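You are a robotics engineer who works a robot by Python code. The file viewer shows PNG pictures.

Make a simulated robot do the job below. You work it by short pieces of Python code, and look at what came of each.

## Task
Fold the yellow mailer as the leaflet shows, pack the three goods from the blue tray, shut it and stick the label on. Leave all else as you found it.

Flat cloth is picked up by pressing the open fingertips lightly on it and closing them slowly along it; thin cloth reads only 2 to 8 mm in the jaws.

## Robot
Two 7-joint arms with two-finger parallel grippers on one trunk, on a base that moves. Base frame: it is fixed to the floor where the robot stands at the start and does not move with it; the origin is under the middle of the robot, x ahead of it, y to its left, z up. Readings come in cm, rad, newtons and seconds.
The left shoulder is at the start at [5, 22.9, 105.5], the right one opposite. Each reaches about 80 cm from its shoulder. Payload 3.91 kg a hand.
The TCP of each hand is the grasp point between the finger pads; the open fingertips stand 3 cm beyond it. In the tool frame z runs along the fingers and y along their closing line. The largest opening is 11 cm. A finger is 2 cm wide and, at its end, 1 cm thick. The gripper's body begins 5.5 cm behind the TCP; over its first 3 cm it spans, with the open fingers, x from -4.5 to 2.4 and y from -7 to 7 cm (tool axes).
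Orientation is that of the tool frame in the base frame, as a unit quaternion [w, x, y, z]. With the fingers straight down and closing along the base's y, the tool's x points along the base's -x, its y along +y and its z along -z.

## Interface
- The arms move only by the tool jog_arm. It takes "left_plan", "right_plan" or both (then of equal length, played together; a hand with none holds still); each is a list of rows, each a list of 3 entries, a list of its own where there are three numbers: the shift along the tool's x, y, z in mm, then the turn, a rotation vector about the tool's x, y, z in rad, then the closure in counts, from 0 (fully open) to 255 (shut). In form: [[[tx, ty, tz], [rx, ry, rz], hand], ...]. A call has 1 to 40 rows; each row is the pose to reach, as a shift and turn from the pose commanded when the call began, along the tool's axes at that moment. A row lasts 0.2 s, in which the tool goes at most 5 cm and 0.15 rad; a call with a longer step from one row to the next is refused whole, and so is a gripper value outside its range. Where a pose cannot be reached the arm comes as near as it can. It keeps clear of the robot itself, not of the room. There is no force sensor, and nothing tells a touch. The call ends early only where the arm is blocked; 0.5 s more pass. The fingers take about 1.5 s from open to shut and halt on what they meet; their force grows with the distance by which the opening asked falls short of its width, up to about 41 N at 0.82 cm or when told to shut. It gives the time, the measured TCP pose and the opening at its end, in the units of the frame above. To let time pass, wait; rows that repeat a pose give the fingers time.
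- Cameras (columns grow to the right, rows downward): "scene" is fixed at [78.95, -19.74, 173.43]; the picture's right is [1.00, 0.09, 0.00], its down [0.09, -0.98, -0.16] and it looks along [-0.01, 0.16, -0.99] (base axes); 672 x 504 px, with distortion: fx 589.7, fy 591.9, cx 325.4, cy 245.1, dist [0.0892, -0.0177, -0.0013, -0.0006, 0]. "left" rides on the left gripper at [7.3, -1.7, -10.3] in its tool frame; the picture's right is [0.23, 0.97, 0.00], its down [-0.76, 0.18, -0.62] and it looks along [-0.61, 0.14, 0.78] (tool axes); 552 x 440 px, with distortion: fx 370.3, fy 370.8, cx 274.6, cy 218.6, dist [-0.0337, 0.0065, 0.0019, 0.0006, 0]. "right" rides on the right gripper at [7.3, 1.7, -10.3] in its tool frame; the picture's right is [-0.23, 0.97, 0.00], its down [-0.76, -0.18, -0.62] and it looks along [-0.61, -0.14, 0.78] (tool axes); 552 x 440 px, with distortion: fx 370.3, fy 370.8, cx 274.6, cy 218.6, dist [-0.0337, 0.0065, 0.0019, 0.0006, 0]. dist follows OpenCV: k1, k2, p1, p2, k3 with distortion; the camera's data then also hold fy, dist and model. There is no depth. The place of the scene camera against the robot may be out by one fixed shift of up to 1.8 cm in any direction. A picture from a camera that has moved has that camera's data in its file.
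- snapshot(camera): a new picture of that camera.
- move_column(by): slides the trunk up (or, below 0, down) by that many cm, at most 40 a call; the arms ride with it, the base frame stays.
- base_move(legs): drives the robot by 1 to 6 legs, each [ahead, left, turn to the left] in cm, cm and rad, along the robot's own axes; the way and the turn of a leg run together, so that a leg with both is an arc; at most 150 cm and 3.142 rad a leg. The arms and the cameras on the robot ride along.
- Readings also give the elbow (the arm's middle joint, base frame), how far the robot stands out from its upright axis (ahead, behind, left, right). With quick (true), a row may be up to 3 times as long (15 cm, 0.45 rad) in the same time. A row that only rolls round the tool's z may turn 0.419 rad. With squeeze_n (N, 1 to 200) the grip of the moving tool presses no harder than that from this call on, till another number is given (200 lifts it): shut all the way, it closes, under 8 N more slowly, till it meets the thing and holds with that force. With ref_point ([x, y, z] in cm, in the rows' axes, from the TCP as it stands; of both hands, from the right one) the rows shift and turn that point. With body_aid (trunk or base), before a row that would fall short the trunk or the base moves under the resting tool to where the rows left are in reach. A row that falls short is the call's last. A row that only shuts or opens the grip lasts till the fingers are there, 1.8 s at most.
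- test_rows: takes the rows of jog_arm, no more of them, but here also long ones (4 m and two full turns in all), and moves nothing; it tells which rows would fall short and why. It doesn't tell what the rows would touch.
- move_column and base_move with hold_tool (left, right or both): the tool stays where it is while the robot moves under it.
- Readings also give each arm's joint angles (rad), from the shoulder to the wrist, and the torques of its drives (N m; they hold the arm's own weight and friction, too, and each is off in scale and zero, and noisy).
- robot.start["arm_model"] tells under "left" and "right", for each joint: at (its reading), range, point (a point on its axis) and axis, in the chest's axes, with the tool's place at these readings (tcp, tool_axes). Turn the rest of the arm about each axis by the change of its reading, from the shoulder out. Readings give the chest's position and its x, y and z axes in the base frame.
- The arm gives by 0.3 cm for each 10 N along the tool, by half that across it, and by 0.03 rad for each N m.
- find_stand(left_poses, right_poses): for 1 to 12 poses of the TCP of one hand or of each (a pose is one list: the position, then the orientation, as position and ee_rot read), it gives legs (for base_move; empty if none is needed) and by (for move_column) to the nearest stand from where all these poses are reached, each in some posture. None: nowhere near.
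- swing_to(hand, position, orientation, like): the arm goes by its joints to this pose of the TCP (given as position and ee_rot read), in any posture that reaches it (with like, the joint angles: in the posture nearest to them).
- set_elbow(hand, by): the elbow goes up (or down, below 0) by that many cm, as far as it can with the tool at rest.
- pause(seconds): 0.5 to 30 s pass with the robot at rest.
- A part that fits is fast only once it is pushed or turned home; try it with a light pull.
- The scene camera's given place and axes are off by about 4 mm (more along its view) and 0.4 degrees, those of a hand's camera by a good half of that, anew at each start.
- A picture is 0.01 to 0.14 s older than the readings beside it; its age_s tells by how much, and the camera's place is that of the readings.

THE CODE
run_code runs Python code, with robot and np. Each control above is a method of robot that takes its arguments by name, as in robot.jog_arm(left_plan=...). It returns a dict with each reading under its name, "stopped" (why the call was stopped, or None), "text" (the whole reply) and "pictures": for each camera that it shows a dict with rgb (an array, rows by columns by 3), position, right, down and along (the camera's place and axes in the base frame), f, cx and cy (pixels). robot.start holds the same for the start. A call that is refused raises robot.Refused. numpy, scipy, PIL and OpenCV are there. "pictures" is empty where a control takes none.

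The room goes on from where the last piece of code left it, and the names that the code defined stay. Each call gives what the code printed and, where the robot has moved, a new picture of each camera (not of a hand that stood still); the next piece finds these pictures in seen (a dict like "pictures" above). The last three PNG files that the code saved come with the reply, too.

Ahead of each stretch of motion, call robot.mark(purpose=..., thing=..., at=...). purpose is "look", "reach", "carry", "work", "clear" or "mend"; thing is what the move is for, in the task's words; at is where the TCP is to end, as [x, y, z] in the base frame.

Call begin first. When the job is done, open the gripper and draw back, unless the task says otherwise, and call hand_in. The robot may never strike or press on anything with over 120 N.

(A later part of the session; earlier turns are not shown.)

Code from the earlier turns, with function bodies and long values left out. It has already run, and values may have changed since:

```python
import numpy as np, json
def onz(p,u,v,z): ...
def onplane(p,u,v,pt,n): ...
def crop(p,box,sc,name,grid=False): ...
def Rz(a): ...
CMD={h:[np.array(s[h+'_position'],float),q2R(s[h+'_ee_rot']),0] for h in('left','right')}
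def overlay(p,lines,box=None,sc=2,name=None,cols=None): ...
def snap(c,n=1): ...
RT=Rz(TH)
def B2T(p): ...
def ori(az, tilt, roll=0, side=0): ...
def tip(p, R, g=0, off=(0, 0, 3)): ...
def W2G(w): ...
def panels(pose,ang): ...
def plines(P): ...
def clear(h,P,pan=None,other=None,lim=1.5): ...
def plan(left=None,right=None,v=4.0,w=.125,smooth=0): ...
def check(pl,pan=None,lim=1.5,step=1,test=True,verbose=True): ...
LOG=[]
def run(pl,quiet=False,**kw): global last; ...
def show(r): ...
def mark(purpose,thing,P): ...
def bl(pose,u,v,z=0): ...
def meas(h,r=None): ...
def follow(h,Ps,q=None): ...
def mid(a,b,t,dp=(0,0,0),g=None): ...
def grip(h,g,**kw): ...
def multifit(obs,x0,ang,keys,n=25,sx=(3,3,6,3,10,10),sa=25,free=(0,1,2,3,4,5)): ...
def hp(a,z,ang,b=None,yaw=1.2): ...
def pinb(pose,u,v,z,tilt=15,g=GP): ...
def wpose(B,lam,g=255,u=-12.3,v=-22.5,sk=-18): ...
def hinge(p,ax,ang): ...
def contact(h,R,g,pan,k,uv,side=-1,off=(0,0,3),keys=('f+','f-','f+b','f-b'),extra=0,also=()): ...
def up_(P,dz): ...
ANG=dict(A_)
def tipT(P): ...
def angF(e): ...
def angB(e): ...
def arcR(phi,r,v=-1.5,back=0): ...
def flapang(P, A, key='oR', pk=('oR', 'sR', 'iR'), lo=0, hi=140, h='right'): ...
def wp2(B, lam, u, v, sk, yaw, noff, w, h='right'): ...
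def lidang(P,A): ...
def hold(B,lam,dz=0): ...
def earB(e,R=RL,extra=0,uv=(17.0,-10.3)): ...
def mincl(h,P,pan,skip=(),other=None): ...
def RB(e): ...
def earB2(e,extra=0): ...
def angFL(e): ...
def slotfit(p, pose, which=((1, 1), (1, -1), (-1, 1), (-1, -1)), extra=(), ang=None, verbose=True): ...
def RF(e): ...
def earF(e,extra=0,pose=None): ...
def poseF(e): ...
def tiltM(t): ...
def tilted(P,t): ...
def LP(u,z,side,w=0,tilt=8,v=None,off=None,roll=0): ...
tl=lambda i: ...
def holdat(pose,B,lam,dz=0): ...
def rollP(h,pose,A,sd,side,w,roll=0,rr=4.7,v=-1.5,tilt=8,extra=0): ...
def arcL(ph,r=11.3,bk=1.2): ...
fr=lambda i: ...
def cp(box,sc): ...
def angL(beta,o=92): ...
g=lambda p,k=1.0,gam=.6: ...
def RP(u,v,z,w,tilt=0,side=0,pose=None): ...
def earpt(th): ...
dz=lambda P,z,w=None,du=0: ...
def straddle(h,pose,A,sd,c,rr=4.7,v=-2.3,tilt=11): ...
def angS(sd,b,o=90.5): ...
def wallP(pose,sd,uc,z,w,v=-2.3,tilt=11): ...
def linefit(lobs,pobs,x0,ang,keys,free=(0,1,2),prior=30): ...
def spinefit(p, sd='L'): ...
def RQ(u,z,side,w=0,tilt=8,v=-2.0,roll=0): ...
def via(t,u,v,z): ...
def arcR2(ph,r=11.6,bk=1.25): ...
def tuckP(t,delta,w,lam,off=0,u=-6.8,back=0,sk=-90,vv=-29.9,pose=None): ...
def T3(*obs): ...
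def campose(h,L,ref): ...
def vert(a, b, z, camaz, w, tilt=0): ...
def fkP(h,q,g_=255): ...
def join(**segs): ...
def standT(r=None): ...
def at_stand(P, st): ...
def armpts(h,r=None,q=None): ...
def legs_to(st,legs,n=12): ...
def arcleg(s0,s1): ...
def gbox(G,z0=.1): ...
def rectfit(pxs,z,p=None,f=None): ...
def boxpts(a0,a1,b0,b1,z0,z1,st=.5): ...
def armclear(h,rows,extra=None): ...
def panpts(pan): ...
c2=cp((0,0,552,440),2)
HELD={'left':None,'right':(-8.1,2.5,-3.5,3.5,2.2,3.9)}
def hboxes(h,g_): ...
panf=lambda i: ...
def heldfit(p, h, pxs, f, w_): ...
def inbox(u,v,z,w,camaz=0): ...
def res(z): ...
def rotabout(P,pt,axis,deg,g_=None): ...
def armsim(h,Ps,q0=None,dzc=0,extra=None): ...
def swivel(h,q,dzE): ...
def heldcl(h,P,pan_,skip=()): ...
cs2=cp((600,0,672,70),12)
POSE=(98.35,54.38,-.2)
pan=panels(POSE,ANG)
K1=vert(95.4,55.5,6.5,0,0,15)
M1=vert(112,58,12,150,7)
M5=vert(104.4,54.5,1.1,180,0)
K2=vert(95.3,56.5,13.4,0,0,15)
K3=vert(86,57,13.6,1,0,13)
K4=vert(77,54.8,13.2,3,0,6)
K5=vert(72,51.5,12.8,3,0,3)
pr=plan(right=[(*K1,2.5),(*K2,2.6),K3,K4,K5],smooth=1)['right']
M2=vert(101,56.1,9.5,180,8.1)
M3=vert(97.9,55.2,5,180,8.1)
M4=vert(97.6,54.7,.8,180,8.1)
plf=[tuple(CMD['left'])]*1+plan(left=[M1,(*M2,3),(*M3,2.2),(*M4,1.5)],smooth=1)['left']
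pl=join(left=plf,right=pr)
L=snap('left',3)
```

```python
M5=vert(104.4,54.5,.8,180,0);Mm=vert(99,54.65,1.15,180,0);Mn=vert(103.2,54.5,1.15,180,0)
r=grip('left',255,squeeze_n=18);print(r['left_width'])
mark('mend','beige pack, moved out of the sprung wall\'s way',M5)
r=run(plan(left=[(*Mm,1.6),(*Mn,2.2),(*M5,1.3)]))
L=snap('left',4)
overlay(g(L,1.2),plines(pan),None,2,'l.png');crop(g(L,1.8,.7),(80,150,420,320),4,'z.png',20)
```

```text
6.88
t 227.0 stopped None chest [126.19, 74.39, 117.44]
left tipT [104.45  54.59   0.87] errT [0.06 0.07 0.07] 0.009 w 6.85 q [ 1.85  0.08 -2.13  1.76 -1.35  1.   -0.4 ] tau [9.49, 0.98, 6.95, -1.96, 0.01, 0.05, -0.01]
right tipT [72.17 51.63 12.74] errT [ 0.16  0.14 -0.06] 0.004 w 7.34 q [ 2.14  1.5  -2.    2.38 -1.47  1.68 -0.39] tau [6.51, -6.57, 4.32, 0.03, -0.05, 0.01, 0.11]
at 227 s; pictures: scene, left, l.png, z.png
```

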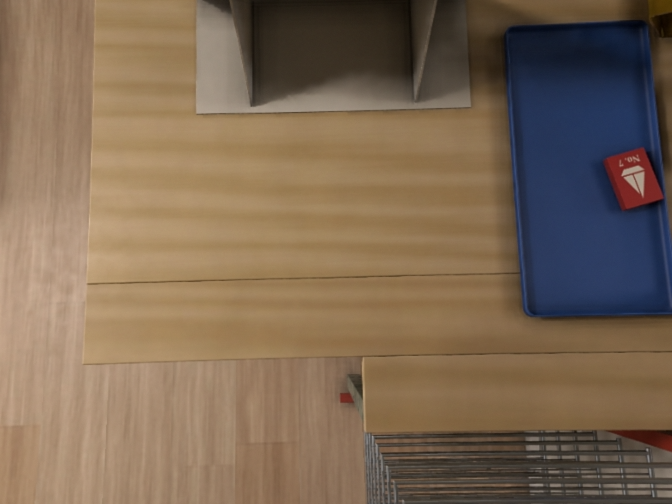

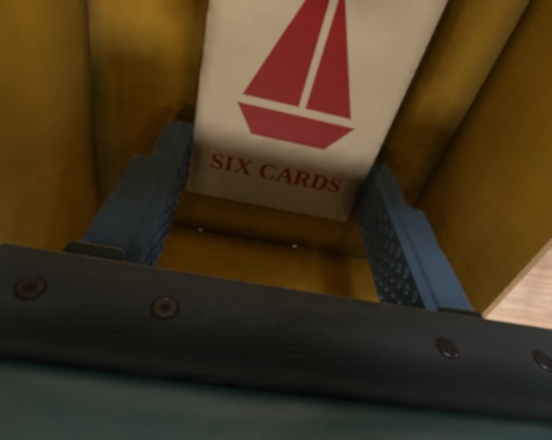

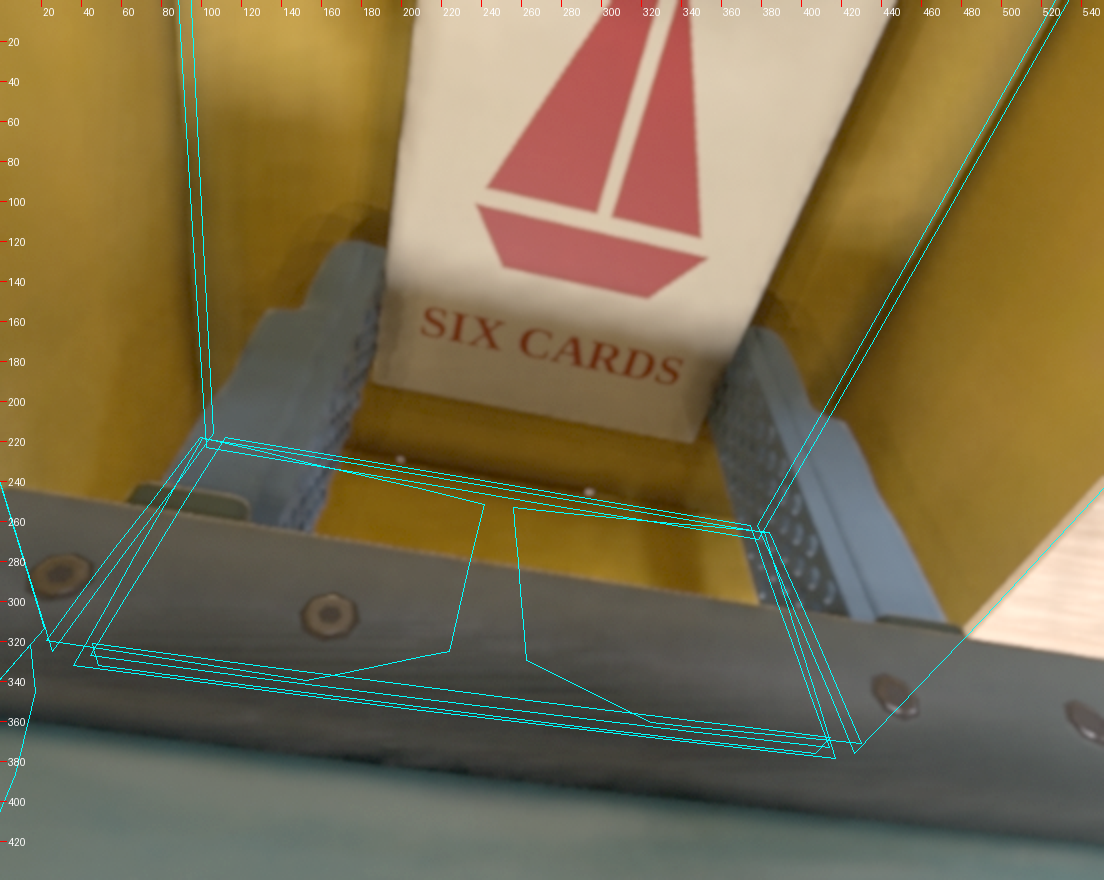

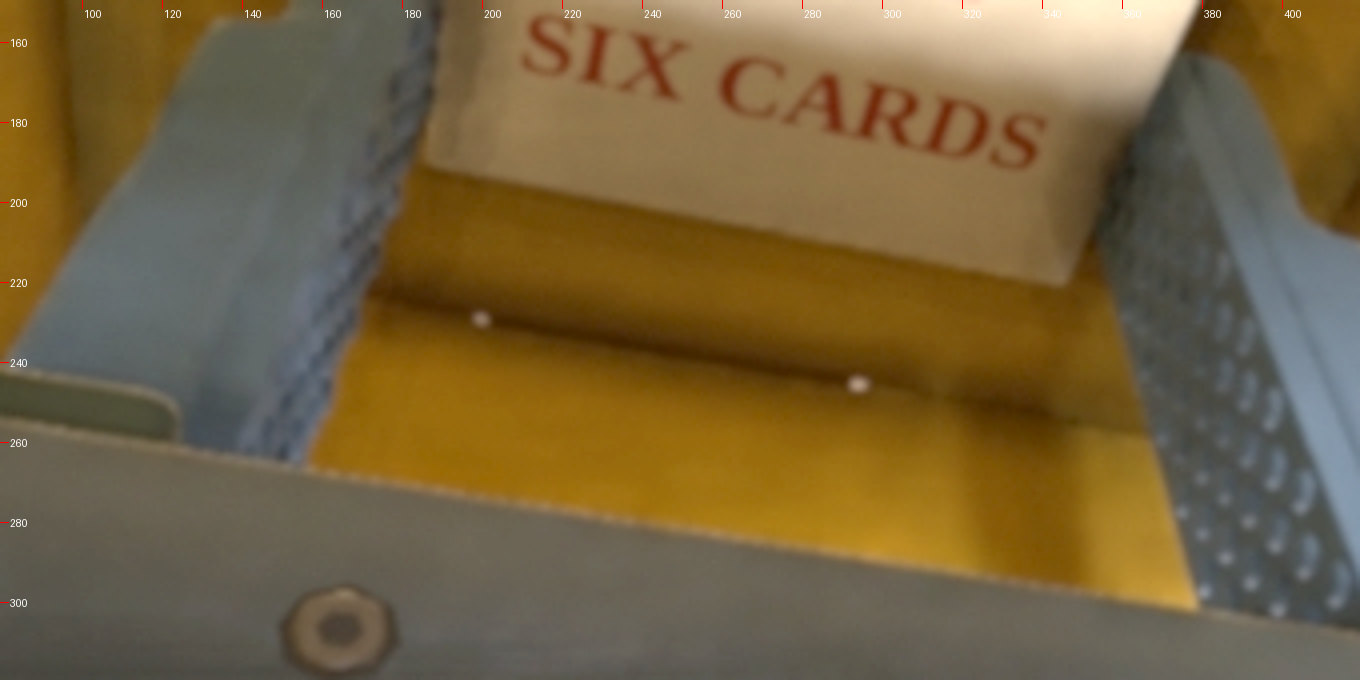

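```python
Lslot=L
Mo=(CMD['left'][0],CMD['left'][1],W2G(8.0));N1=vert(104.5,55.1,5,180,8.0);N2=vert(105.5,56.3,9.8,178,8.0);N3=vert(114,58.5,12,145,5);LPK=tip((124,62,13),ori(-87,6,0),255)
old=CMD['left'];CMD['left']=list(Mo);plf=[Mo]+plan(left=[(*N1,2.4),(*N2,3),N3,LPK],smooth=1)['left'];CMD['left']=old
J1=vert(77,54.8,13.2,3,0,6);J2=vert(86,57,13.6,1,0,12);J3=vert(97,56.6,12.5,0,0,15);J4=vert(100.7,55.8,8,0,0,15);J5=vert(100.8,54.8,3.7,0,0,15);J6=vert(100.8,54.5,2.25,0,0,15)
pr=[tuple(CMD['right'])]*5+plan(right=[J1,J2,J3,(*J4,3),(*J5,2.3),(*J6,.9)],smooth=1)['right']
pl=join(left=plf,right=pr);print(len(plf),len(pr))
hh=[(i,c) for i in range(len(pl['left'])) for c in clear('left',pl['left'][i],None,pl['right'][i],4) if 'hand' in c];print(hh)
c1=min(mincl('left',P,pan,skip=('base',)) for P in pl['left']);c2_=min(mincl('right',P,pan,skip=('base',)) for P in pl['right']);c3=min(heldcl('right',P,pan,('base',)) for P in pl['right']);print(c1,c2_,c3)
if not hh and min(c1[0],c2_[0],c3[0])>1.1:
    mark('carry','green pack onto the beige pack',J6)
    r=run(pl)
    L=snap('left',2);Rr=snap('right',2);overlay(g(Rr,1.2),plines(pan),None,2,'r.png')
```

```text
17 18
[(10, 'body/hand 3.5'), (11, 'body/hand 1.8'), (12, 'body/hand 1.4'), (13, 'body/hand 1.4'), (14, 'body/hand 2.8')]
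(1.7, 'f+b/F') (2.1, 'body/tuck') (2.7, 'iR')
at 227 s; pictures: none, as the robot has not moved
```

```python
pr=[tuple(CMD['right'])]*3+pr;pl=join(left=plf,right=pr)
hh=[(i,c) for i in range(len(pl['left'])) for c in clear('left',pl['left'][i],None,pl['right'][i],4) if 'hand' in c];print(hh)
if not hh:
    mark('carry','green pack onto the beige pack',J6)
    r=run(pl)
    L=snap('left',2);Rr=snap('right',2);overlay(g(Rr,1.2),plines(pan),None,2,'r.png')
```

```text
[]
t 231.9 stopped None chest [126.02, 74.57, 117.74]
left tipT [124.08  61.89  13.04] errT [ 0.07 -0.11  0.04] 0.004 w 1.06 q [ 2.09  0.92 -2.03  2.21 -1.43  1.3  -2.23] tau [7.23, -3.58, 6.32, -1.34, -0.17, -0.06, -0.01]
right tipT [100.66  54.61   2.29] errT [-0.13  0.12  0.04] 0.004 w 7.34 q [ 1.77  0.18 -2.04  1.79 -1.37  1.36  0.29] tau [12.7, -1.28, 3.98, -1.05, -0.23, -0.01, 0.09]
at 232 s; pictures: scene, right, left, r.png
```

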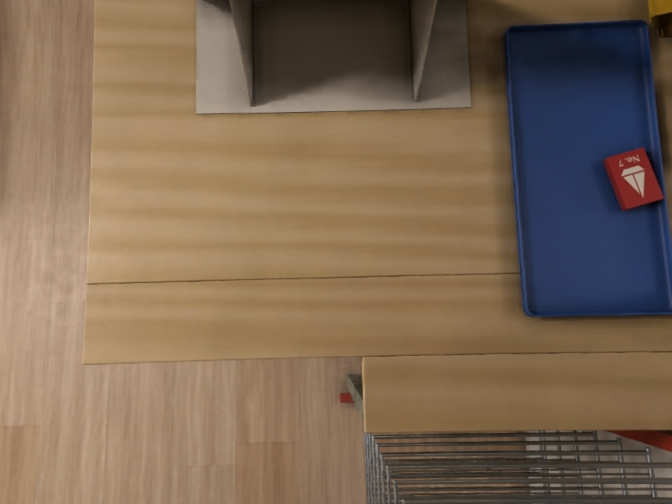

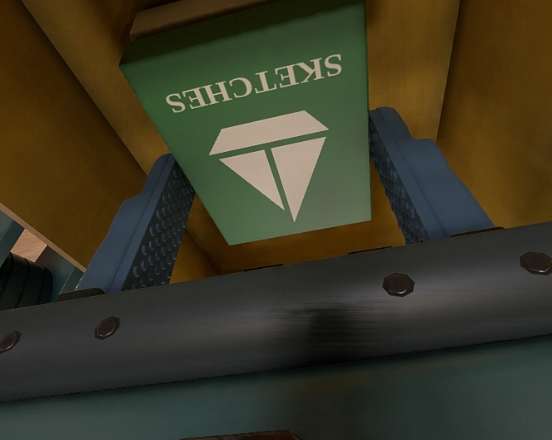

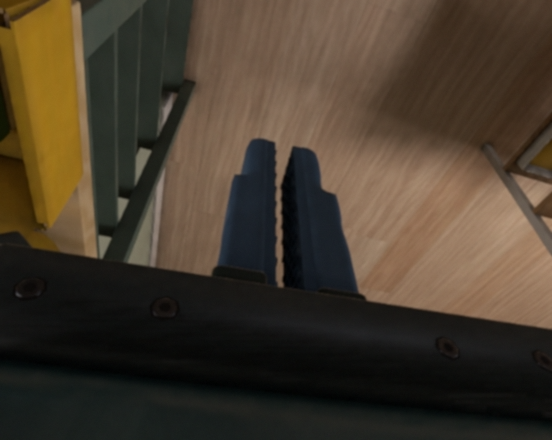

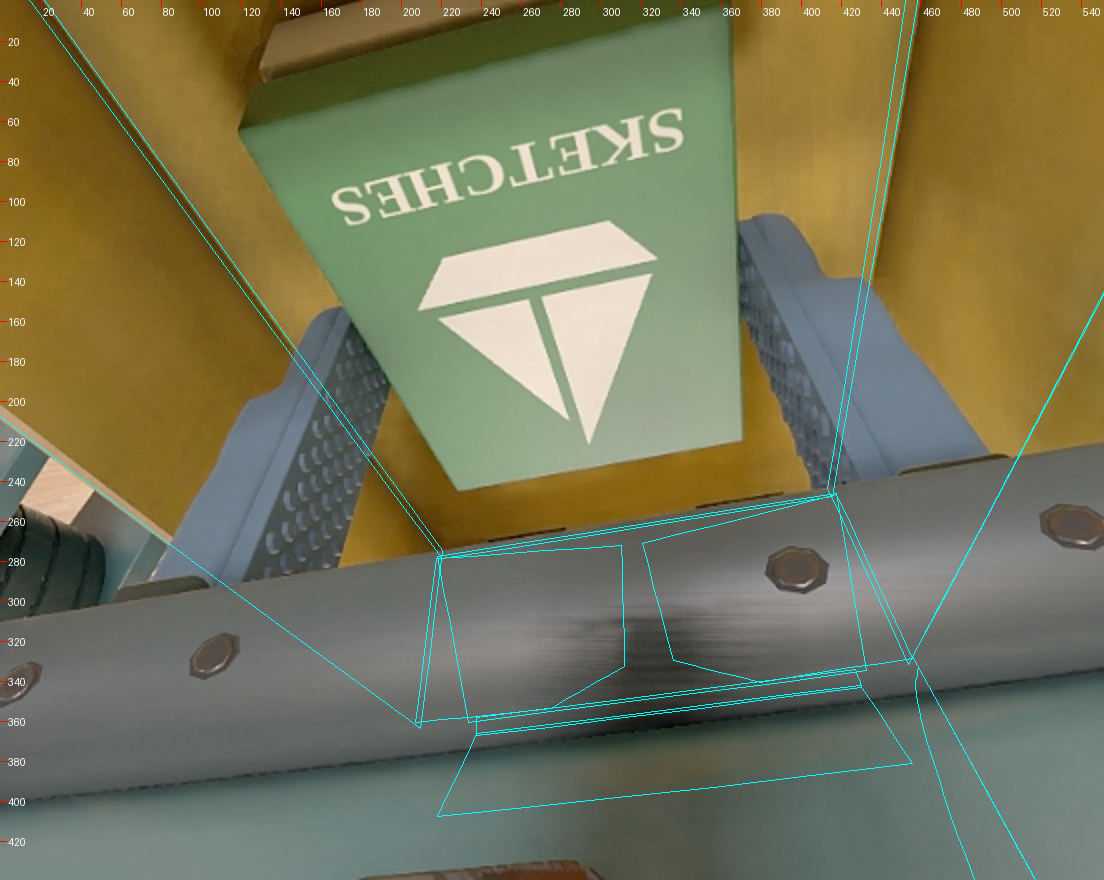

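```python
Rsl=Rr
Mb=panels(POSE,ANG)['base'][0];toU=lambda X_:(np.linalg.inv(Mb)@[*X_,1])[:3].round(2)
for p_ in[(488,541),(567,528),(696,507),(783,493)]:print(toU(onz(Rr,*c2(*p_),86.3)))
for p_ in[(199.6,229),(294,245.5),(365,258),(305,248)]:print('L',toU(onz(Lslot,*p_,86.3)))
overlay(g(L,1.3),plines(pan),(0,0,140,270),4,'l.png')
HELD['right']=None
def cfg(o,b): return {**ANG,'oR':o,'sR':b/2-1.8*(180-b)/88,'iR':b/2+1.8*(180-b)/88}
def rollR(o,b,w,rr=4.7,v=-3.0,tilt=8,extra=0): return rollP('right',POSE,cfg(o,b),'R',0,w,0,rr,v,tilt,extra)
for o,b in[(52,92),(60,99),(70,104),(80,110),(88,120),(91,135),(91,150)]:
    P=rollR(o,b,6.6);pn=panels(POSE,cfg(o,b));print(o,b,toU(P[0]+P[1].apply([0,0,3])),mincl('right',P,pn,skip=('iR',)),follow('right',[P])[0])
```

```text
[-11.14   5.32   0.  ]
[-11.12   2.28   0.  ]
[-11.1  -2.5   0. ]
[-11.11  -5.6    0.  ]
L [11.24 -2.62  0.  ]
L [11.27  2.33  0.  ]
L [11.3   6.33  0.  ]
L [11.31  2.94  0.  ]
52 92 [-16.26  -3.     8.96] (1.8, 'body/tuck') (array([ 2.12,  1.09, -2.2 ,  2.42, -1.65,  1.31, -1.49]), np.float64(0.16), np.float64(0.002))
60 99 [-14.61  -3.     8.34] (2.0, 'f+/eBR') (array([ 2.08,  1.01, -2.19,  2.4 , -1.66,  1.28, -1.43]), np.float64(0.15), np.float64(0.002))
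70 104 [-13.01  -3.     7.46] (1.9, 'wrist/tuck') (array([ 2.04,  0.93, -2.18,  2.37, -1.68,  1.24, -1.38]), np.float64(0.14), np.float64(0.002))
80 110 [-11.73  -3.     6.36] (1.7, 'wrist/tuck') (array([ 2.01,  0.87, -2.19,  2.35, -1.7 ,  1.21, -1.34]), np.float64(0.14), np.float64(0.002))
88 120 [-11.05  -3.     5.  ] (1.9, 'wrist/tuck') (array([ 1.98,  0.82, -2.21,  2.33, -1.74,  1.18, -1.3 ]), np.float64(0.13), np.float64(0.002))
91 135 [-11.41  -3.     3.63] (2.1, 'wrist/tuck') (array([ 1.97,  0.82, -2.26,  2.32, -1.78,  1.14, -1.29]), np.float64(0.13), np.float64(0.002))
91 150 [-12.32  -3.     2.72] (1.9, 'f-/rim') (array([ 1.97,  0.84, -2.3 ,  2.33, -1.82,  1.12, -1.29]), np.float64(0.13), np.float64(0.002))
at 232 s; pictures: l.png
```

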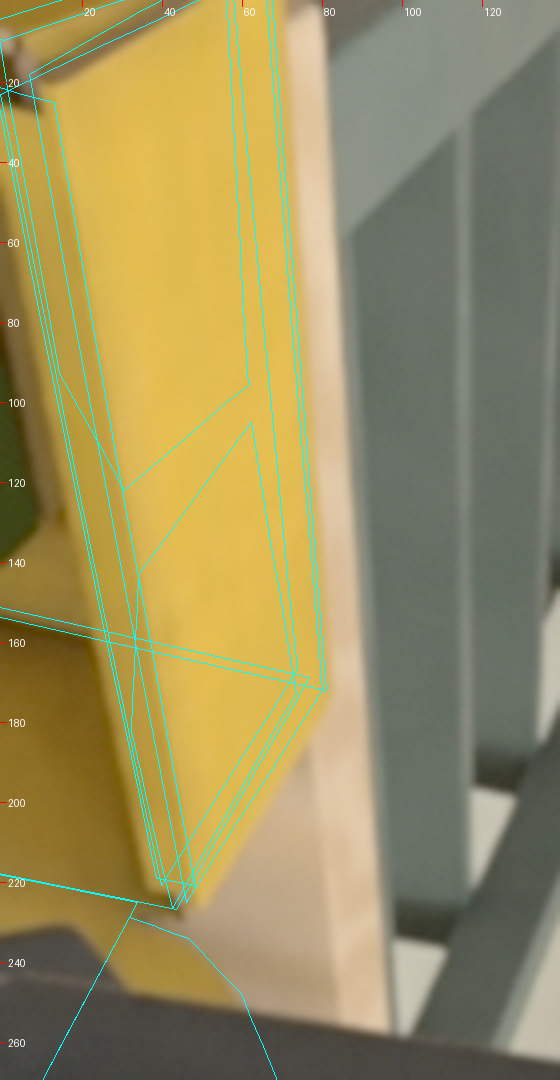

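```python
POSE=(98.42,54.27,-.2);pan=panels(POSE,ANG)
Q0=rollR(52,92,6.6,v=-2.8);Qp=(Q0[0]+RT.apply([-.6,0,1.8]),Q0[1],Q0[2])
Ro=(CMD['right'][0],CMD['right'][1],W2G(8.4));U1=vert(100.8,55.2,6,0,8.4,15);U2=vert(99,56,11,8,8.2,12);U3=vert(91,54.8,13,45,7.4,7);U4=vert(84,52.5,12.8,80,6.8,7)
old=CMD['right'];CMD['right']=list(Ro);pr=[Ro]+plan(right=[(*U1,2.2),(*U2,3),U3,U4,(*Qp,2)],smooth=1)['right'];CMD['right']=old
LH1=wallP(POSE,'L',13,9.5,0,0,6);LH2=wallP(POSE,'L',11.65,7.4,0,-.5,6);LH3=wallP(POSE,'L',11.6,6.3,0,-.5,6)
plf=[tuple(CMD['left'])]*8+plan(left=[(*LH1,3.2),(*LH2,1.5),(*LH3,.5)],smooth=1)['left']
pl=join(left=plf,right=pr);print(len(plf),len(pr))
hh=[(i,c) for i in range(len(pl['left'])) for c in clear('left',pl['left'][i],None,pl['right'][i],3) if 'hand' in c];print(hh)
cl=[mincl('right',P,pan,skip=('base',)) for P in pl['right']];print(cl)
check(pl,None,verbose=False,test=False)
if not hh and min(c[0] for c in cl)>=1.2:
    mark('mend','sprung right wall of the mailer',Qp)
    r=run(pl)
    L=snap('left',2);Rr=snap('right',2);S=snap('scene',2);overlay(g(Rr,1.2),plines(pan),None,2,'r.png');overlay(g(L,1.2),plines(pan),None,2,'l.png')
```

```text
17 17
[]
[(1.6, 'f-b/F'), (1.5, 'f-b/F'), (1.5, 'f-/F'), (2.1, 'body/tuck'), (1.6, 'body/tuck'), (1.3, 'body/tuck'), (1.0, 'body/tuck'), (0.7, 'body/tuck'), (0.5, 'body/tuck'), (0.4, 'body/tuck'), (0.3, 'body/tuck'), (0.2, 'body/tuck'), (0.2, 'body/tuck'), (0.3, 'body/tuck'), (0.6, 'body/tuck'), (1.1, 'body/tuck'), (1.8, 'body/tuck')]
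left rows 17 min joint margin 0.31 end q [ 1.86  0.34 -1.99  1.9  -1.51  1.14 -1.99]
right rows 17 min joint margin 0.08 end q [ 1.99  1.16 -1.97  2.43 -1.62  1.44 -1.53]
at 232 s; pictures: none, as the robot has not moved
```

```python
U2=vert(99.5,57,11,15,8.0,10);U3=vert(92,56.8,12.6,60,7.2,7);U4=vert(84.5,53.6,12.6,87,6.7,7)
old=CMD['right'];CMD['right']=list(Ro);pr=[Ro]+plan(right=[(*U1,2.2),(*U2,3),U3,U4,(*Qp,2)],smooth=1)['right'];CMD['right']=old
pl=join(left=plf,right=pr);print(len(plf),len(pr))
hh=[(i,c) for i in range(len(pl['left'])) for c in clear('left',pl['left'][i],None,pl['right'][i],3) if 'hand' in c];print(hh)
cl=[mincl('right',P,pan,skip=('base',)) for P in pl['right']];print(cl)
check(pl,None,verbose=False,test=False)
if not hh and min(c[0] for c in cl)>=1.2:
    mark('mend','sprung right wall of the mailer',Qp)
    r=run(pl)
    L=snap('left',2);Rr=snap('right',2);S=snap('scene',2);overlay(g(Rr,1.2),plines(pan),None,2,'r.png');overlay(g(L,1.2),plines(pan),None,2,'l.png')
```

```text
17 18
[]
[(1.6, 'f-b/F'), (1.4, 'f-b/F'), (1.4, 'f-/F'), (2.0, 'f-/F'), (2.4, 'body/tuck'), (2.5, 'body/tuck'), (2.5, 'body/tuck'), (2.5, 'body/tuck'), (2.5, 'body/tuck'), (2.7, 'body/tuck'), (2.9, 'body/tuck'), (3.0, 'body/tuck'), (2.9, 'body/tuck'), (2.7, 'body/tuck'), (2.5, 'body/tuck'), (2.3, 'body/tuck'), (1.9, 'body/tuck'), (1.8, 'body/tuck')]
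left rows 18 min joint margin 0.31 end q [ 1.86  0.34 -1.99  1.9  -1.51  1.14 -1.99]
right rows 18 min joint margin 0.08 end q [ 1.98  1.16 -1.97  2.43 -1.62  1.44 -1.53]
t 236.6 stopped None chest [126.19, 74.55, 117.48]
left tipT [109.89  53.81   6.57] errT [-0.14  0.06  0.28] 0.008 w 0.0 q [ 1.87  0.34 -1.98  1.9  -1.49  1.16 -2.  ] tau [7.7, 1.02, 5.52, -1.15, -0.16, -0.01, -0.12]
right tipT [81.5  51.69 10.76] errT [-0.04  0.16  0.01] 0.003 w 6.59 q [ 1.97  1.17 -1.95  2.44 -1.61  1.46 -1.52] tau [8.53, -4.44, 4.34, 0.31, -0.14, 0.09, 0.11]
at 237 s; pictures: scene, right, left, r.png, l.png
```

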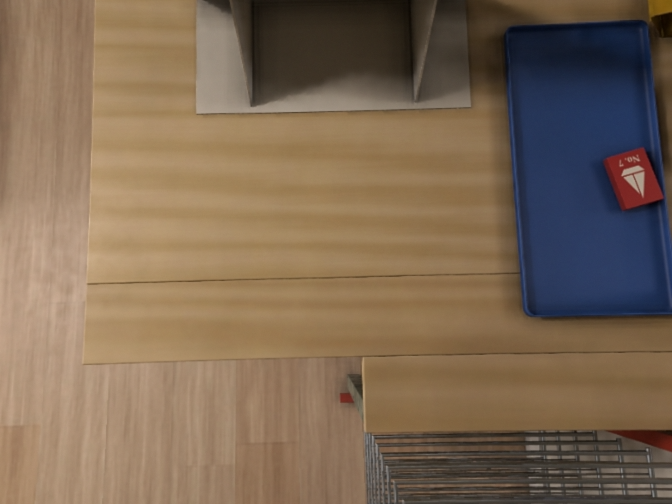

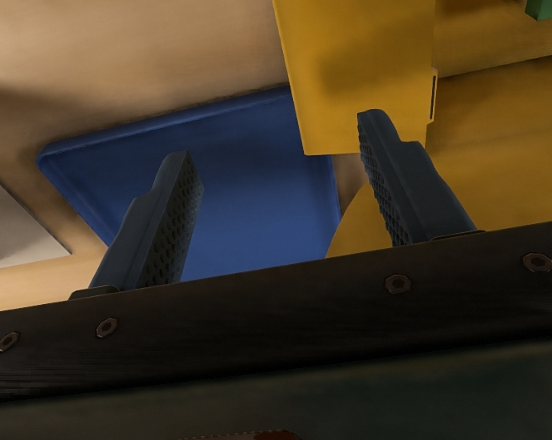

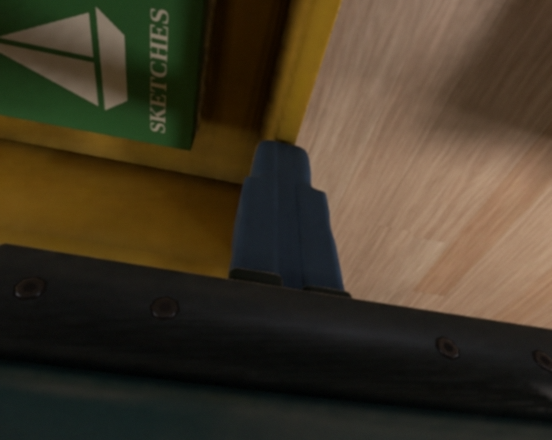

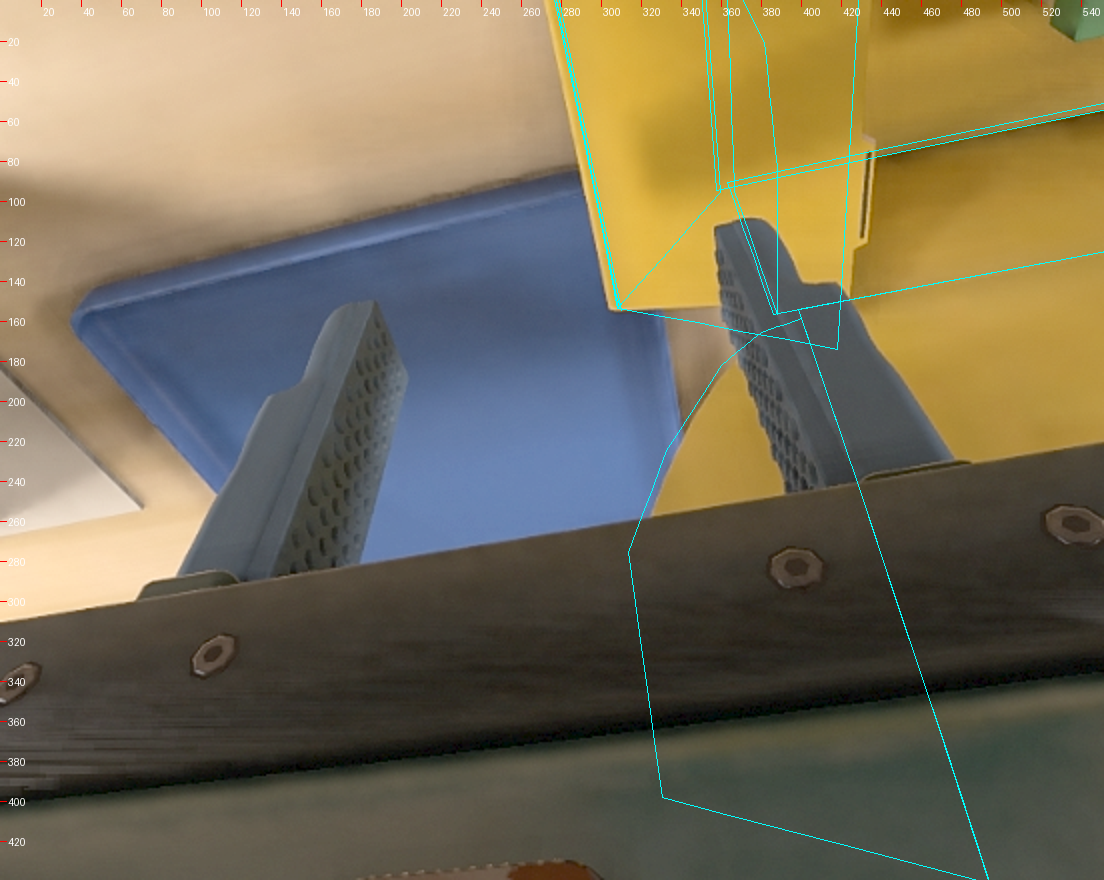

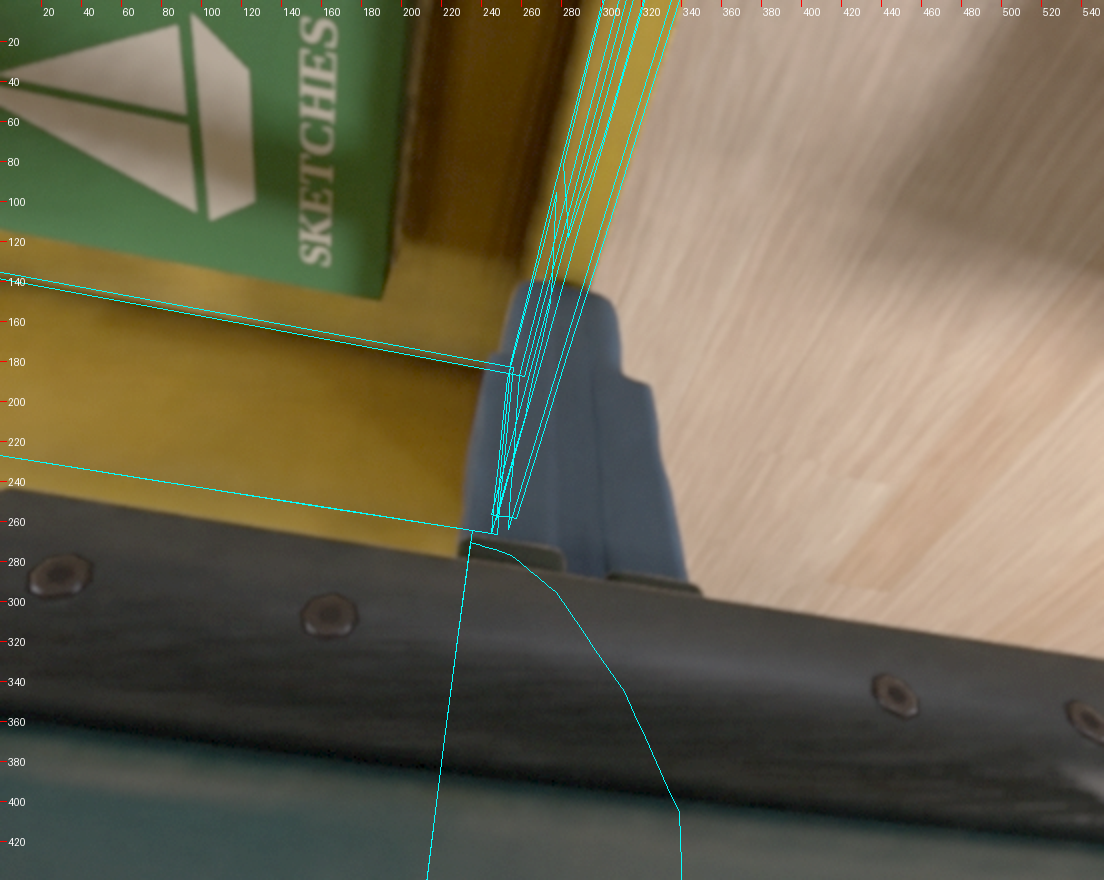

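```python
crop(g(Rr,1.2,.8),(390,0,470,160),8,'z.png',10)
lobs=[(Rr,'iR',(-19.25,-7.2,-.1),(-25.6,-6.9,-.1),[c2(650,309),c2(715,306)]),(Rr,'oR',(-18.55,-7,-.2),(-18.55,7,-.2),[c2(544,0),c2(609,308)]),(Rr,'iR',(-25.6,-7,-.1),(-25.6,7,-.1),[c2(867,10),c2(864,125),c2(853,255),c2(849,295)]),
 (S,'iR',(-19.25,-7.2,0),(-25.6,-6.9,0),[cs2(700,183),cs2(850,147)])]
x,a=linefit(lobs,[(Rr,'oR',(-18.55,-7.55,-.2),c2(610,309))],POSE,ANG,['oR','sR','iR'],free=(0,1),prior=8)
pn=panels(tuple(x[:3]),a);overlay(g(Rr,1.2),plines(pn),(250,0,500,200),4,'r.png')
for k,uv in(('oR',(-18.55,0)),('sR',(-19.25,0)),('iR',(-25.6,0))):print(k,B2T((pn[k][0]@[*uv,0,1])[:3]).round(1))
Mi=pn['iR'][0]
for p_ in[(876,138),(868,242),(863,135),(854,248)]:print((np.linalg.inv(Mi)@[*onplane(Rr,*c2(*p_),(Mi@[0,0,-.1,1])[:3],Mi[:3,2]),1]).round(2))
```

```text
[98.08 54.4  -0.2   0.    0.    0.  ] {'oR': 54.8, 'sR': 43.2, 'iR': 64.7} res [ 0.2  0.2 -0.4  0.   1.4 -0.6 -0.   0.4  0.5  0.7 -0.6 -0.8  0.3 -0.1
  2.1]
oR [82.5 54.5  5.3]
sR [82.6 54.5  5.9]
iR [88.5 54.4  7.7]
[-25.89  -2.48  -0.1    1.  ]
[-25.92  -5.12  -0.1    1.  ]
[-25.63  -2.39  -0.1    1.  ]
[-25.61  -5.28  -0.1    1.  ]
at 237 s; pictures: z.png, r.png
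```

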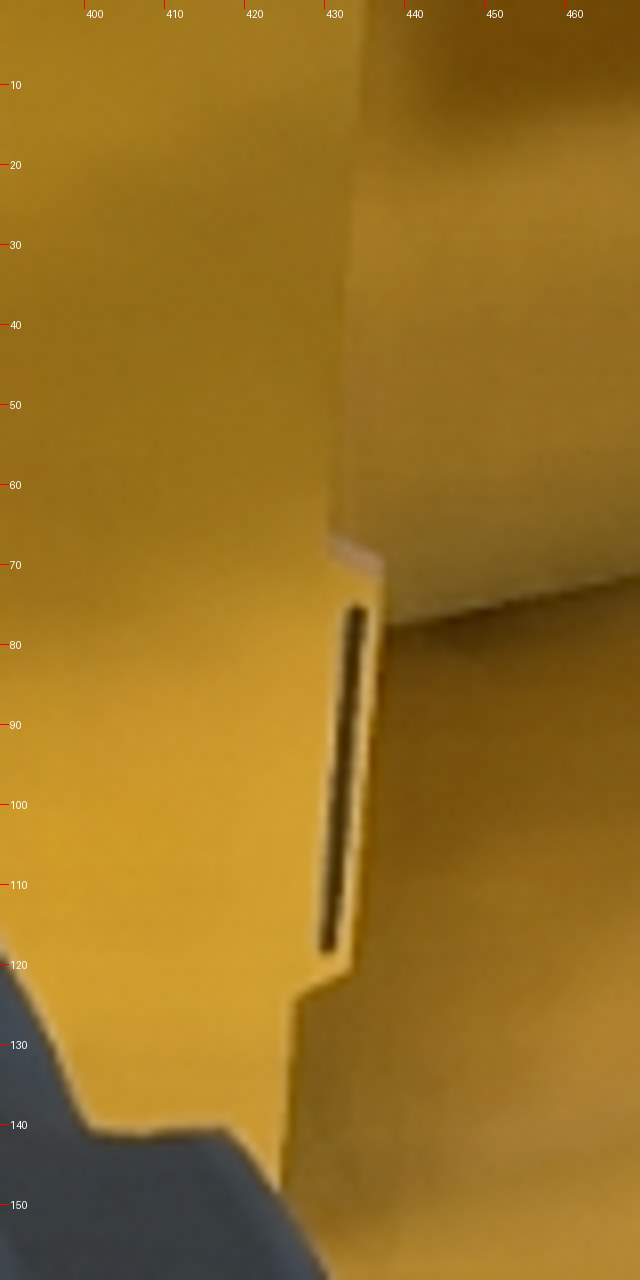

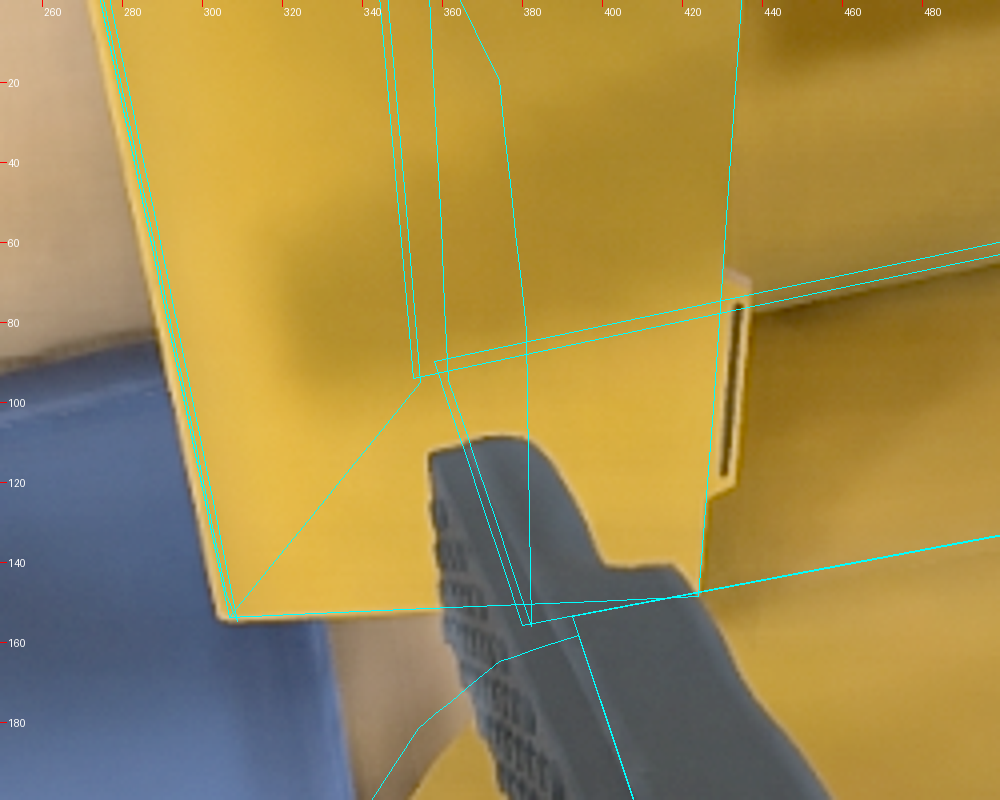

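```python
x,a=linefit(lobs,[(Rr,'oR',(-18.55,-7.55,-.2),c2(610,309))],(98.35,54.27,-.2),ANG,['oR','sR','iR'],free=(1,),prior=8)
b0=a['sR']+a['iR'];o0=a['oR'];POSE=(98.38,54.27,-.2)
def cfg(o,b):
    s_=a['sR']+(90-a['sR'])*np.clip((b-b0)/(180-b0),0,1);return {**ANG,'oR':o,'sR':s_,'iR':b-s_}
seq=[(o0,b0),(o0+7,b0+4),(70,b0+6),(80,b0+9),(88,b0+17),(91,138)]
Ps=[rollR(o,b,6.6,v=-2.8) for o,b in seq]
tail=[]
for b,c_ in[(145,.5),(155,.25),(163,.1)]:
    P,w_,pad=straddle('right',POSE,cfg(90.5,b),'R',c_,4.7,-2.8,8);tail.append(P);print(b,round(w_,2),pad,tipT(P))
for P,(o,b) in zip(Ps,seq):print(round(o),round(b),tipT(P),mincl('right',P,panels(POSE,cfg(o,b)),skip=('iR',)))
pl=plan(right=[(*Ps[0],1.2)]+[(*P,1.0) for P in Ps[1:]]+[(*P,.6) for P in tail]);print(len(pl['right']))
for P in pl['right']:print(tipT(P),round(11.02*(1-P[2]/255),2))
```

```text
[98.35 54.31 -0.2   0.    0.    0.  ] {'oR': 52.1, 'sR': 49.0, 'iR': 59.4} res [-0.3  0.6  0.   0.4  1.1 -0.8 -0.2  0.2  1.4  1.4 -0.3 -1.5 -0.   0.6
  1.5]
145 4.17 [-8.43 -2.8   2.91] [87.9 51.5  2.9]
155 3.23 [-9.12 -2.8   2.4 ] [87.6 51.5  2.4]
163 2.47 [-9.73 -2.8   2.1 ] [87.4 51.5  2.1]
52 108 [83.  51.5  7.7] (1.4, 'f+/eBR')
59 112 [84.1 51.5  7.2] (1.0, 'f+/eBR')
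70 114 [85.4 51.5  6.5] (1.9, 'f+/eBR')
80 117 [86.6 51.5  5.8] (2.0, 'wrist/tuck')
88 125 [87.1 51.5  4.6] (2.2, 'wrist/tuck')
91 138 [86.8 51.5  3.5] (2.3, 'wrist/tuck')
13
[82.1 51.5  9.7] 6.61
[82.6 51.5  8.6] 6.61
[83.2 51.5  7.6] 6.61
[84.  51.5  7.2] 6.61
[85.  51.5  6.8] 6.61
[85.8 51.5  6.3] 6.61
[86.6 51.5  5.7] 6.61
[87.  51.5  4.8] 6.61
[86.9 51.5  3.9] 6.61
[87.1 51.5  3.3] 5.92
[87.6 51.5  3. ] 4.71
[87.7 51.5  2.6] 3.61
[87.4 51.5  2.1] 2.46
at 237 s; pictures: none, as the robot has not moved
```

```python
Mb=panels(POSE,ANG)['base'][0]
def forkR(o,c_=0,back=0,w_=5.6,z=5.7,v=-2.8,tilt=5):
    P=tip(bl(POSE,-12.2-c_+w_/2+.1,v,z),ori(POSE[2]-90,tilt,0,0),W2G(w_));P=(P[0]-P[1].apply([0,0,back]),P[1],P[2])
    return rotabout(P,(Mb@[-11.95,0,0,1])[:3],Mb[:3,1],o-90)
F0=forkR(o0,.6,2.3,6.1);F1=forkR(o0,.35,0,5.9);Fs=[forkR(o) for o in(62,72,82,90.5)]
for P,o in zip([F0,F1]+Fs,[o0,o0,62,72,82,90.5]):print(o,tipT(P),clear('right',P,panels(POSE,cfg(o,b0)),None,1.3))
tail=[]
for b in(120,133,145,155,163):
    P,w_,pad=straddle('right',POSE,cfg(90.5,b),'R',.15,4.8,-2.8,6);tail.append(P);print(b,round(w_,2),pad,tipT(P),clear('right',P,panels(POSE,cfg(90.5,b)),None,1.0))
pl=plan(right=[F0,(*F1,1.3)]+[(*P,1.2) for P in Fs]+[(*P,.8) for P in tail]);print(len(pl['right']))
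check(pl,None,verbose=False,test=True)
pn=panels(POSE,cfg(o0,b0));print([mincl('right',P,pn) for P in pl['right'][:9]]);print(armclear('right',pl['right']))
```

```text
52.07454064804139 [83.3 51.7  7.7] []
52.07454064804139 [84.8 51.5  6. ] ['f-/oR 0.6', 'f-/sR 0.6', 'f+/iR 0.5', 'f-/iR 1.0']
62 [86.1 51.5  6.3] ['f-/oR 0.3', 'f-/sR 0.3', 'f+/iR 0.5', 'f-/iR 0.6']
72 [87.2 51.5  6.2] ['f-/oR 0.3', 'f-/sR 0.3', 'f+/iR 0.5', 'f-/iR 0.7']
82 [88.3 51.5  6. ] ['wrist/tuck 1.0', 'f-/oR 0.4', 'f-/sR 0.3', 'f+/iR 0.5', 'f-/iR 0.7']
90.5 [89.1 51.5  5.7] ['wrist/tuck 1.0', 'f-/eBR 0.7', 'f-/oR 0.4', 'f-/sR 0.3', 'f+/iR 0.5', 'f-/iR 0.7']
120 5.12 [-7.13 -2.8   4.49] [88.7 51.5  4.5] ['f-/eBR 0.9', 'f-/oR 0.6', 'f-/sR 0.5', 'f+/iR 0.3', 'f-/iR 1.0']
133 4.56 [-7.69 -2.8   3.55] [88.4 51.5  3.6] ['f-/eBR 0.9', 'f-b/eBR 1.0', 'f-/oR 0.6', 'f-b/oR 0.6', 'f-/sR 0.5', 'f-b/sR 0.5', 'f+/iR 0.3', 'f-/iR 1.0', 'f-b/iR 1.0']
145 3.83 [-8.42 -2.8   2.79] [88.  51.5  2.8] ['f-/eBR 0.9', 'f-b/eBR 0.9', 'f-/oR 0.6', 'f-b/oR 0.6', 'f-/sR 0.7', 'f-b/sR 0.5', 'f+/iR 0.3', 'f-b/iR 1.0']
155 3.13 [-9.12 -2.8   2.3 ] [87.7 51.5  2.3] ['f-/eBR 0.9', 'f-b/eBR 0.9', 'f-/oR 0.5', 'f-b/oR 0.6', 'f-b/sR 0.5', 'f+/iR 0.3', 'f-b/iR 1.0']
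163 2.52 [-9.73 -2.8   1.99] [87.4 51.5  2. ] ['f-/eBR 0.9', 'f-b/eBR 0.9', 'f-/oR 0.5', 'f-b/oR 0.6', 'f-b/sR 0.5', 'f+/iR 0.3', 'f-b/iR 1.0']
18
right rows 18 min joint margin 0.05 end q [ 1.79  0.87 -2.1   2.29 -1.81  1.23 -1.33]
every row is in reach
[(2.6, 'body/tuck'), (3.2, 'f+/iR'), (3.1, 'f+/iR'), (2.7, 'f-/iR'), (1.9, 'f-/iR'), (1.0, 'f-/oR'), (0.6, 'f-/sR'), (-0.2, 'f-/sR'), (-0.4, 'f-/iR')]
(12.6, 17, array([60., 50., 35.]))
at 237 s; pictures: scene
```

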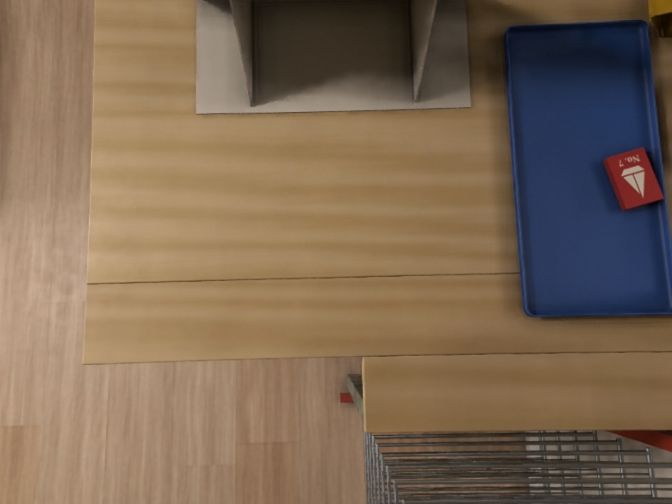

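```python
mark('mend','sprung right wall, rolled shut again',tail[-1])
r=run(pl,squeeze_n=30)
Rr=snap('right',2);L=snap('left');pn=panels(POSE,cfg(90.5,163));overlay(g(Rr,1.3),plines(pn),None,2,'r.png');crop(g(Rr,1.5),(180,0,400,280),4,'z.png',20)
```

```text
t 240.8 stopped None chest [126.08, 74.52, 117.87]
left tipT [109.9   53.81   6.57] errT [-0.13  0.06  0.28] 0.008 w 0.0 q [ 1.86  0.34 -1.99  1.9  -1.5   1.15 -2.  ] tau [8.51, 1.28, 5.83, -1.38, -0.1, 0.08, 0.0]
right tipT [87.49 51.61  1.96] errT [ 0.1   0.09 -0.04] 0.004 w 2.51 q [ 1.8   0.85 -2.13  2.28 -1.82  1.21 -1.32] tau [10.5, -1.98, 3.68, 1.63, 0.09, 0.34, 0.09]
at 241 s; pictures: scene, right, r.png, z.png
```

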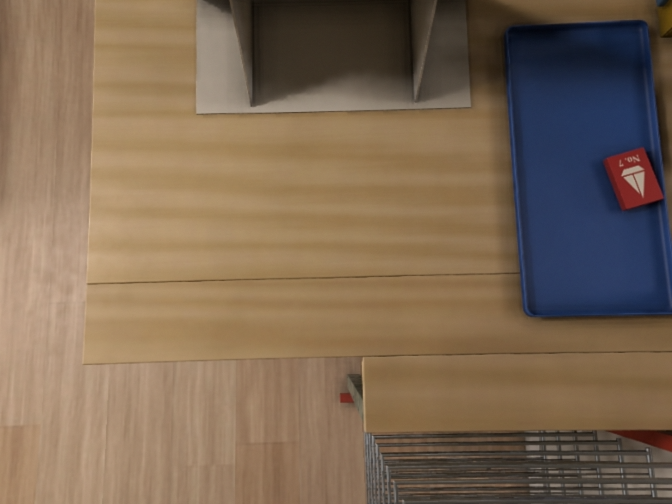

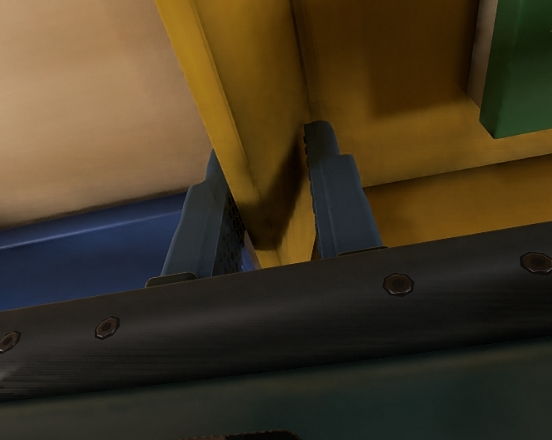

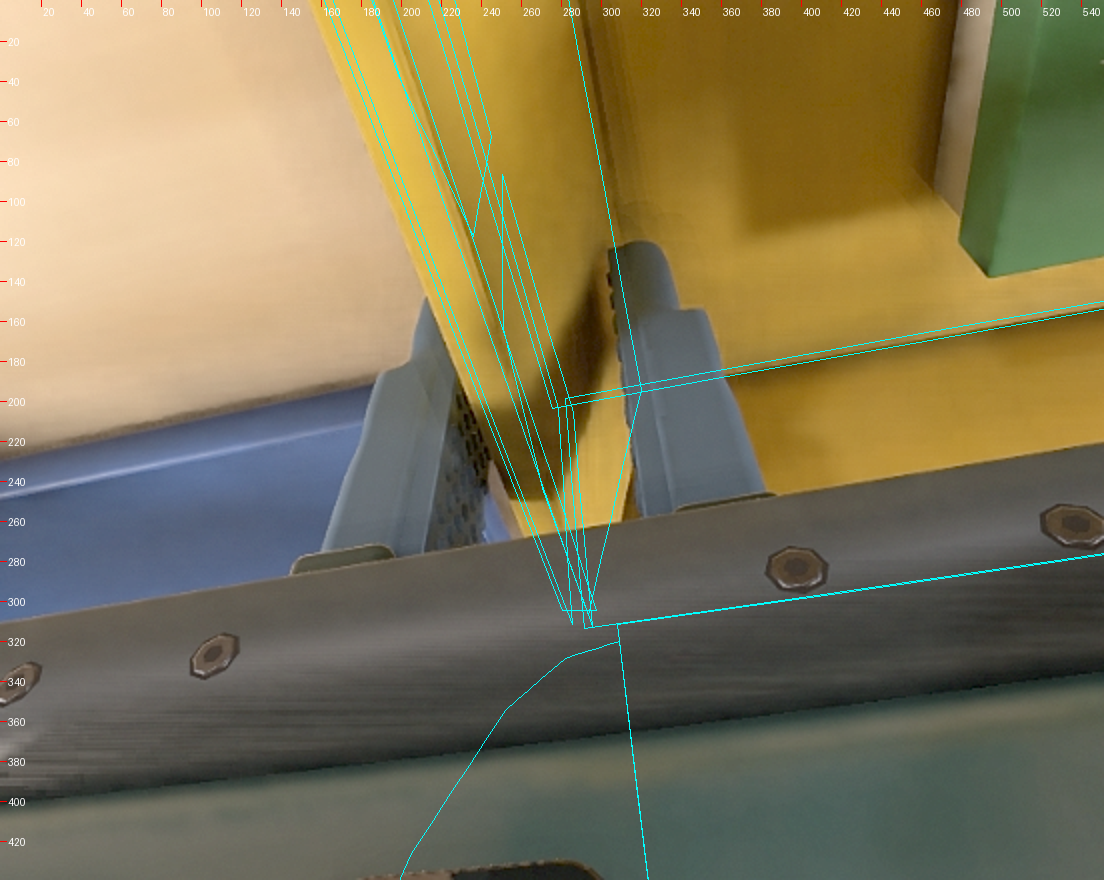

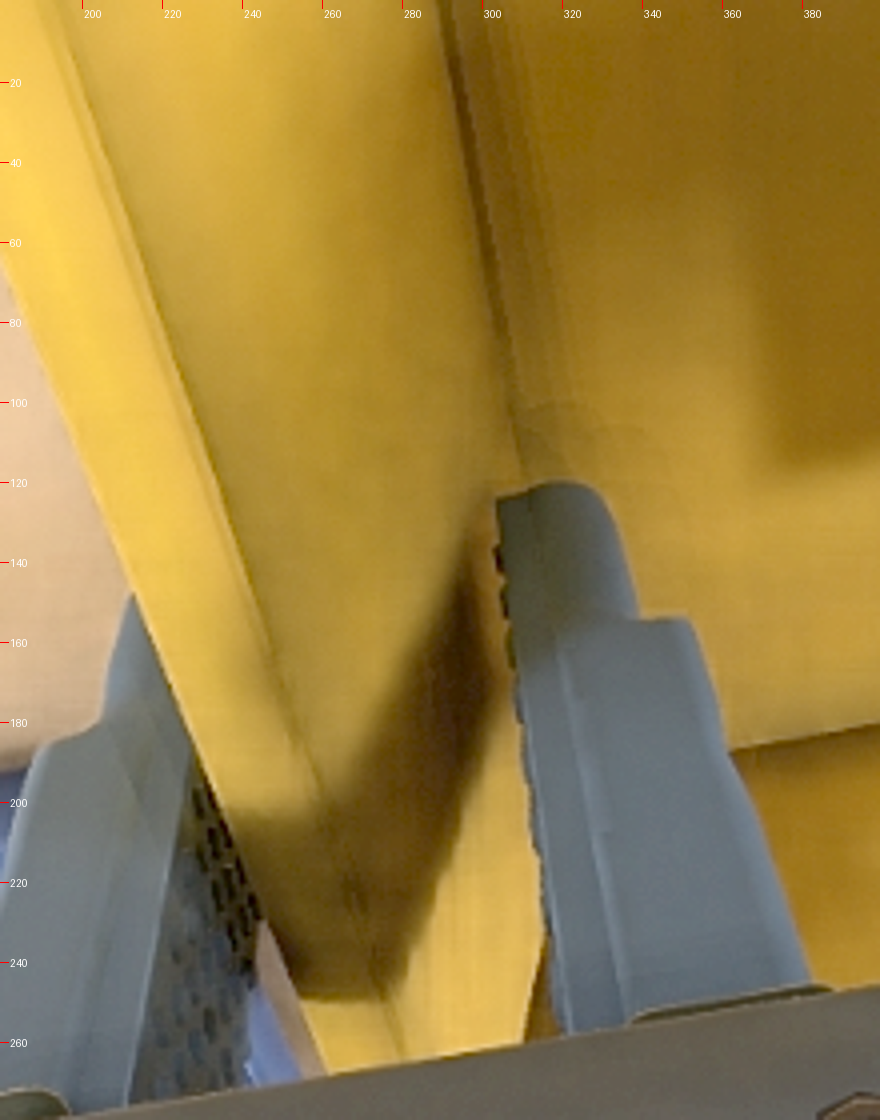

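```python
Pz=wallP(POSE,'R',11.68,1.95,0,-2.8,6)
mark('mend','right wall, inner panel pressed out against the ears',Pz)
r=run({'right':[mid(CMD['right'],Pz,.5,g=W2G(1.7)),(Pz[0],Pz[1],W2G(.9)),Pz]},quiet=True,squeeze_n=30)
r=grip('right',255);show(r)
Rr=snap('right',3);pn=panels(POSE,cfg(90,180));overlay(g(Rr,1.3),plines(pn),(130,0,410,280),3,'r.png');crop(g(Rr,1.5),(160,0,380,280),4,'z.png',20);Rp0=Rr
```

```text
t 242.3 stopped None chest [126.09, 74.49, 117.85]
left tipT [109.97  53.81   6.76] errT [-0.03  0.08  0.46] 0.005 w 0.0 q [ 1.86  0.34 -1.98  1.9  -1.5   1.14 -2.  ] tau [7.49, 1.98, 4.04, -0.65, -0.18, 0.62, -0.07]
right tipT [86.67 51.67  1.97] errT [-0.03  0.16  0.02] 0.006 w 0.85 q [ 1.8   0.88 -2.13  2.3  -1.83  1.21 -1.33] tau [10.45, -2.11, 3.27, 1.08, 0.1, 0.89, 0.09]
at 242 s; pictures: scene, right, r.png, z.png
```

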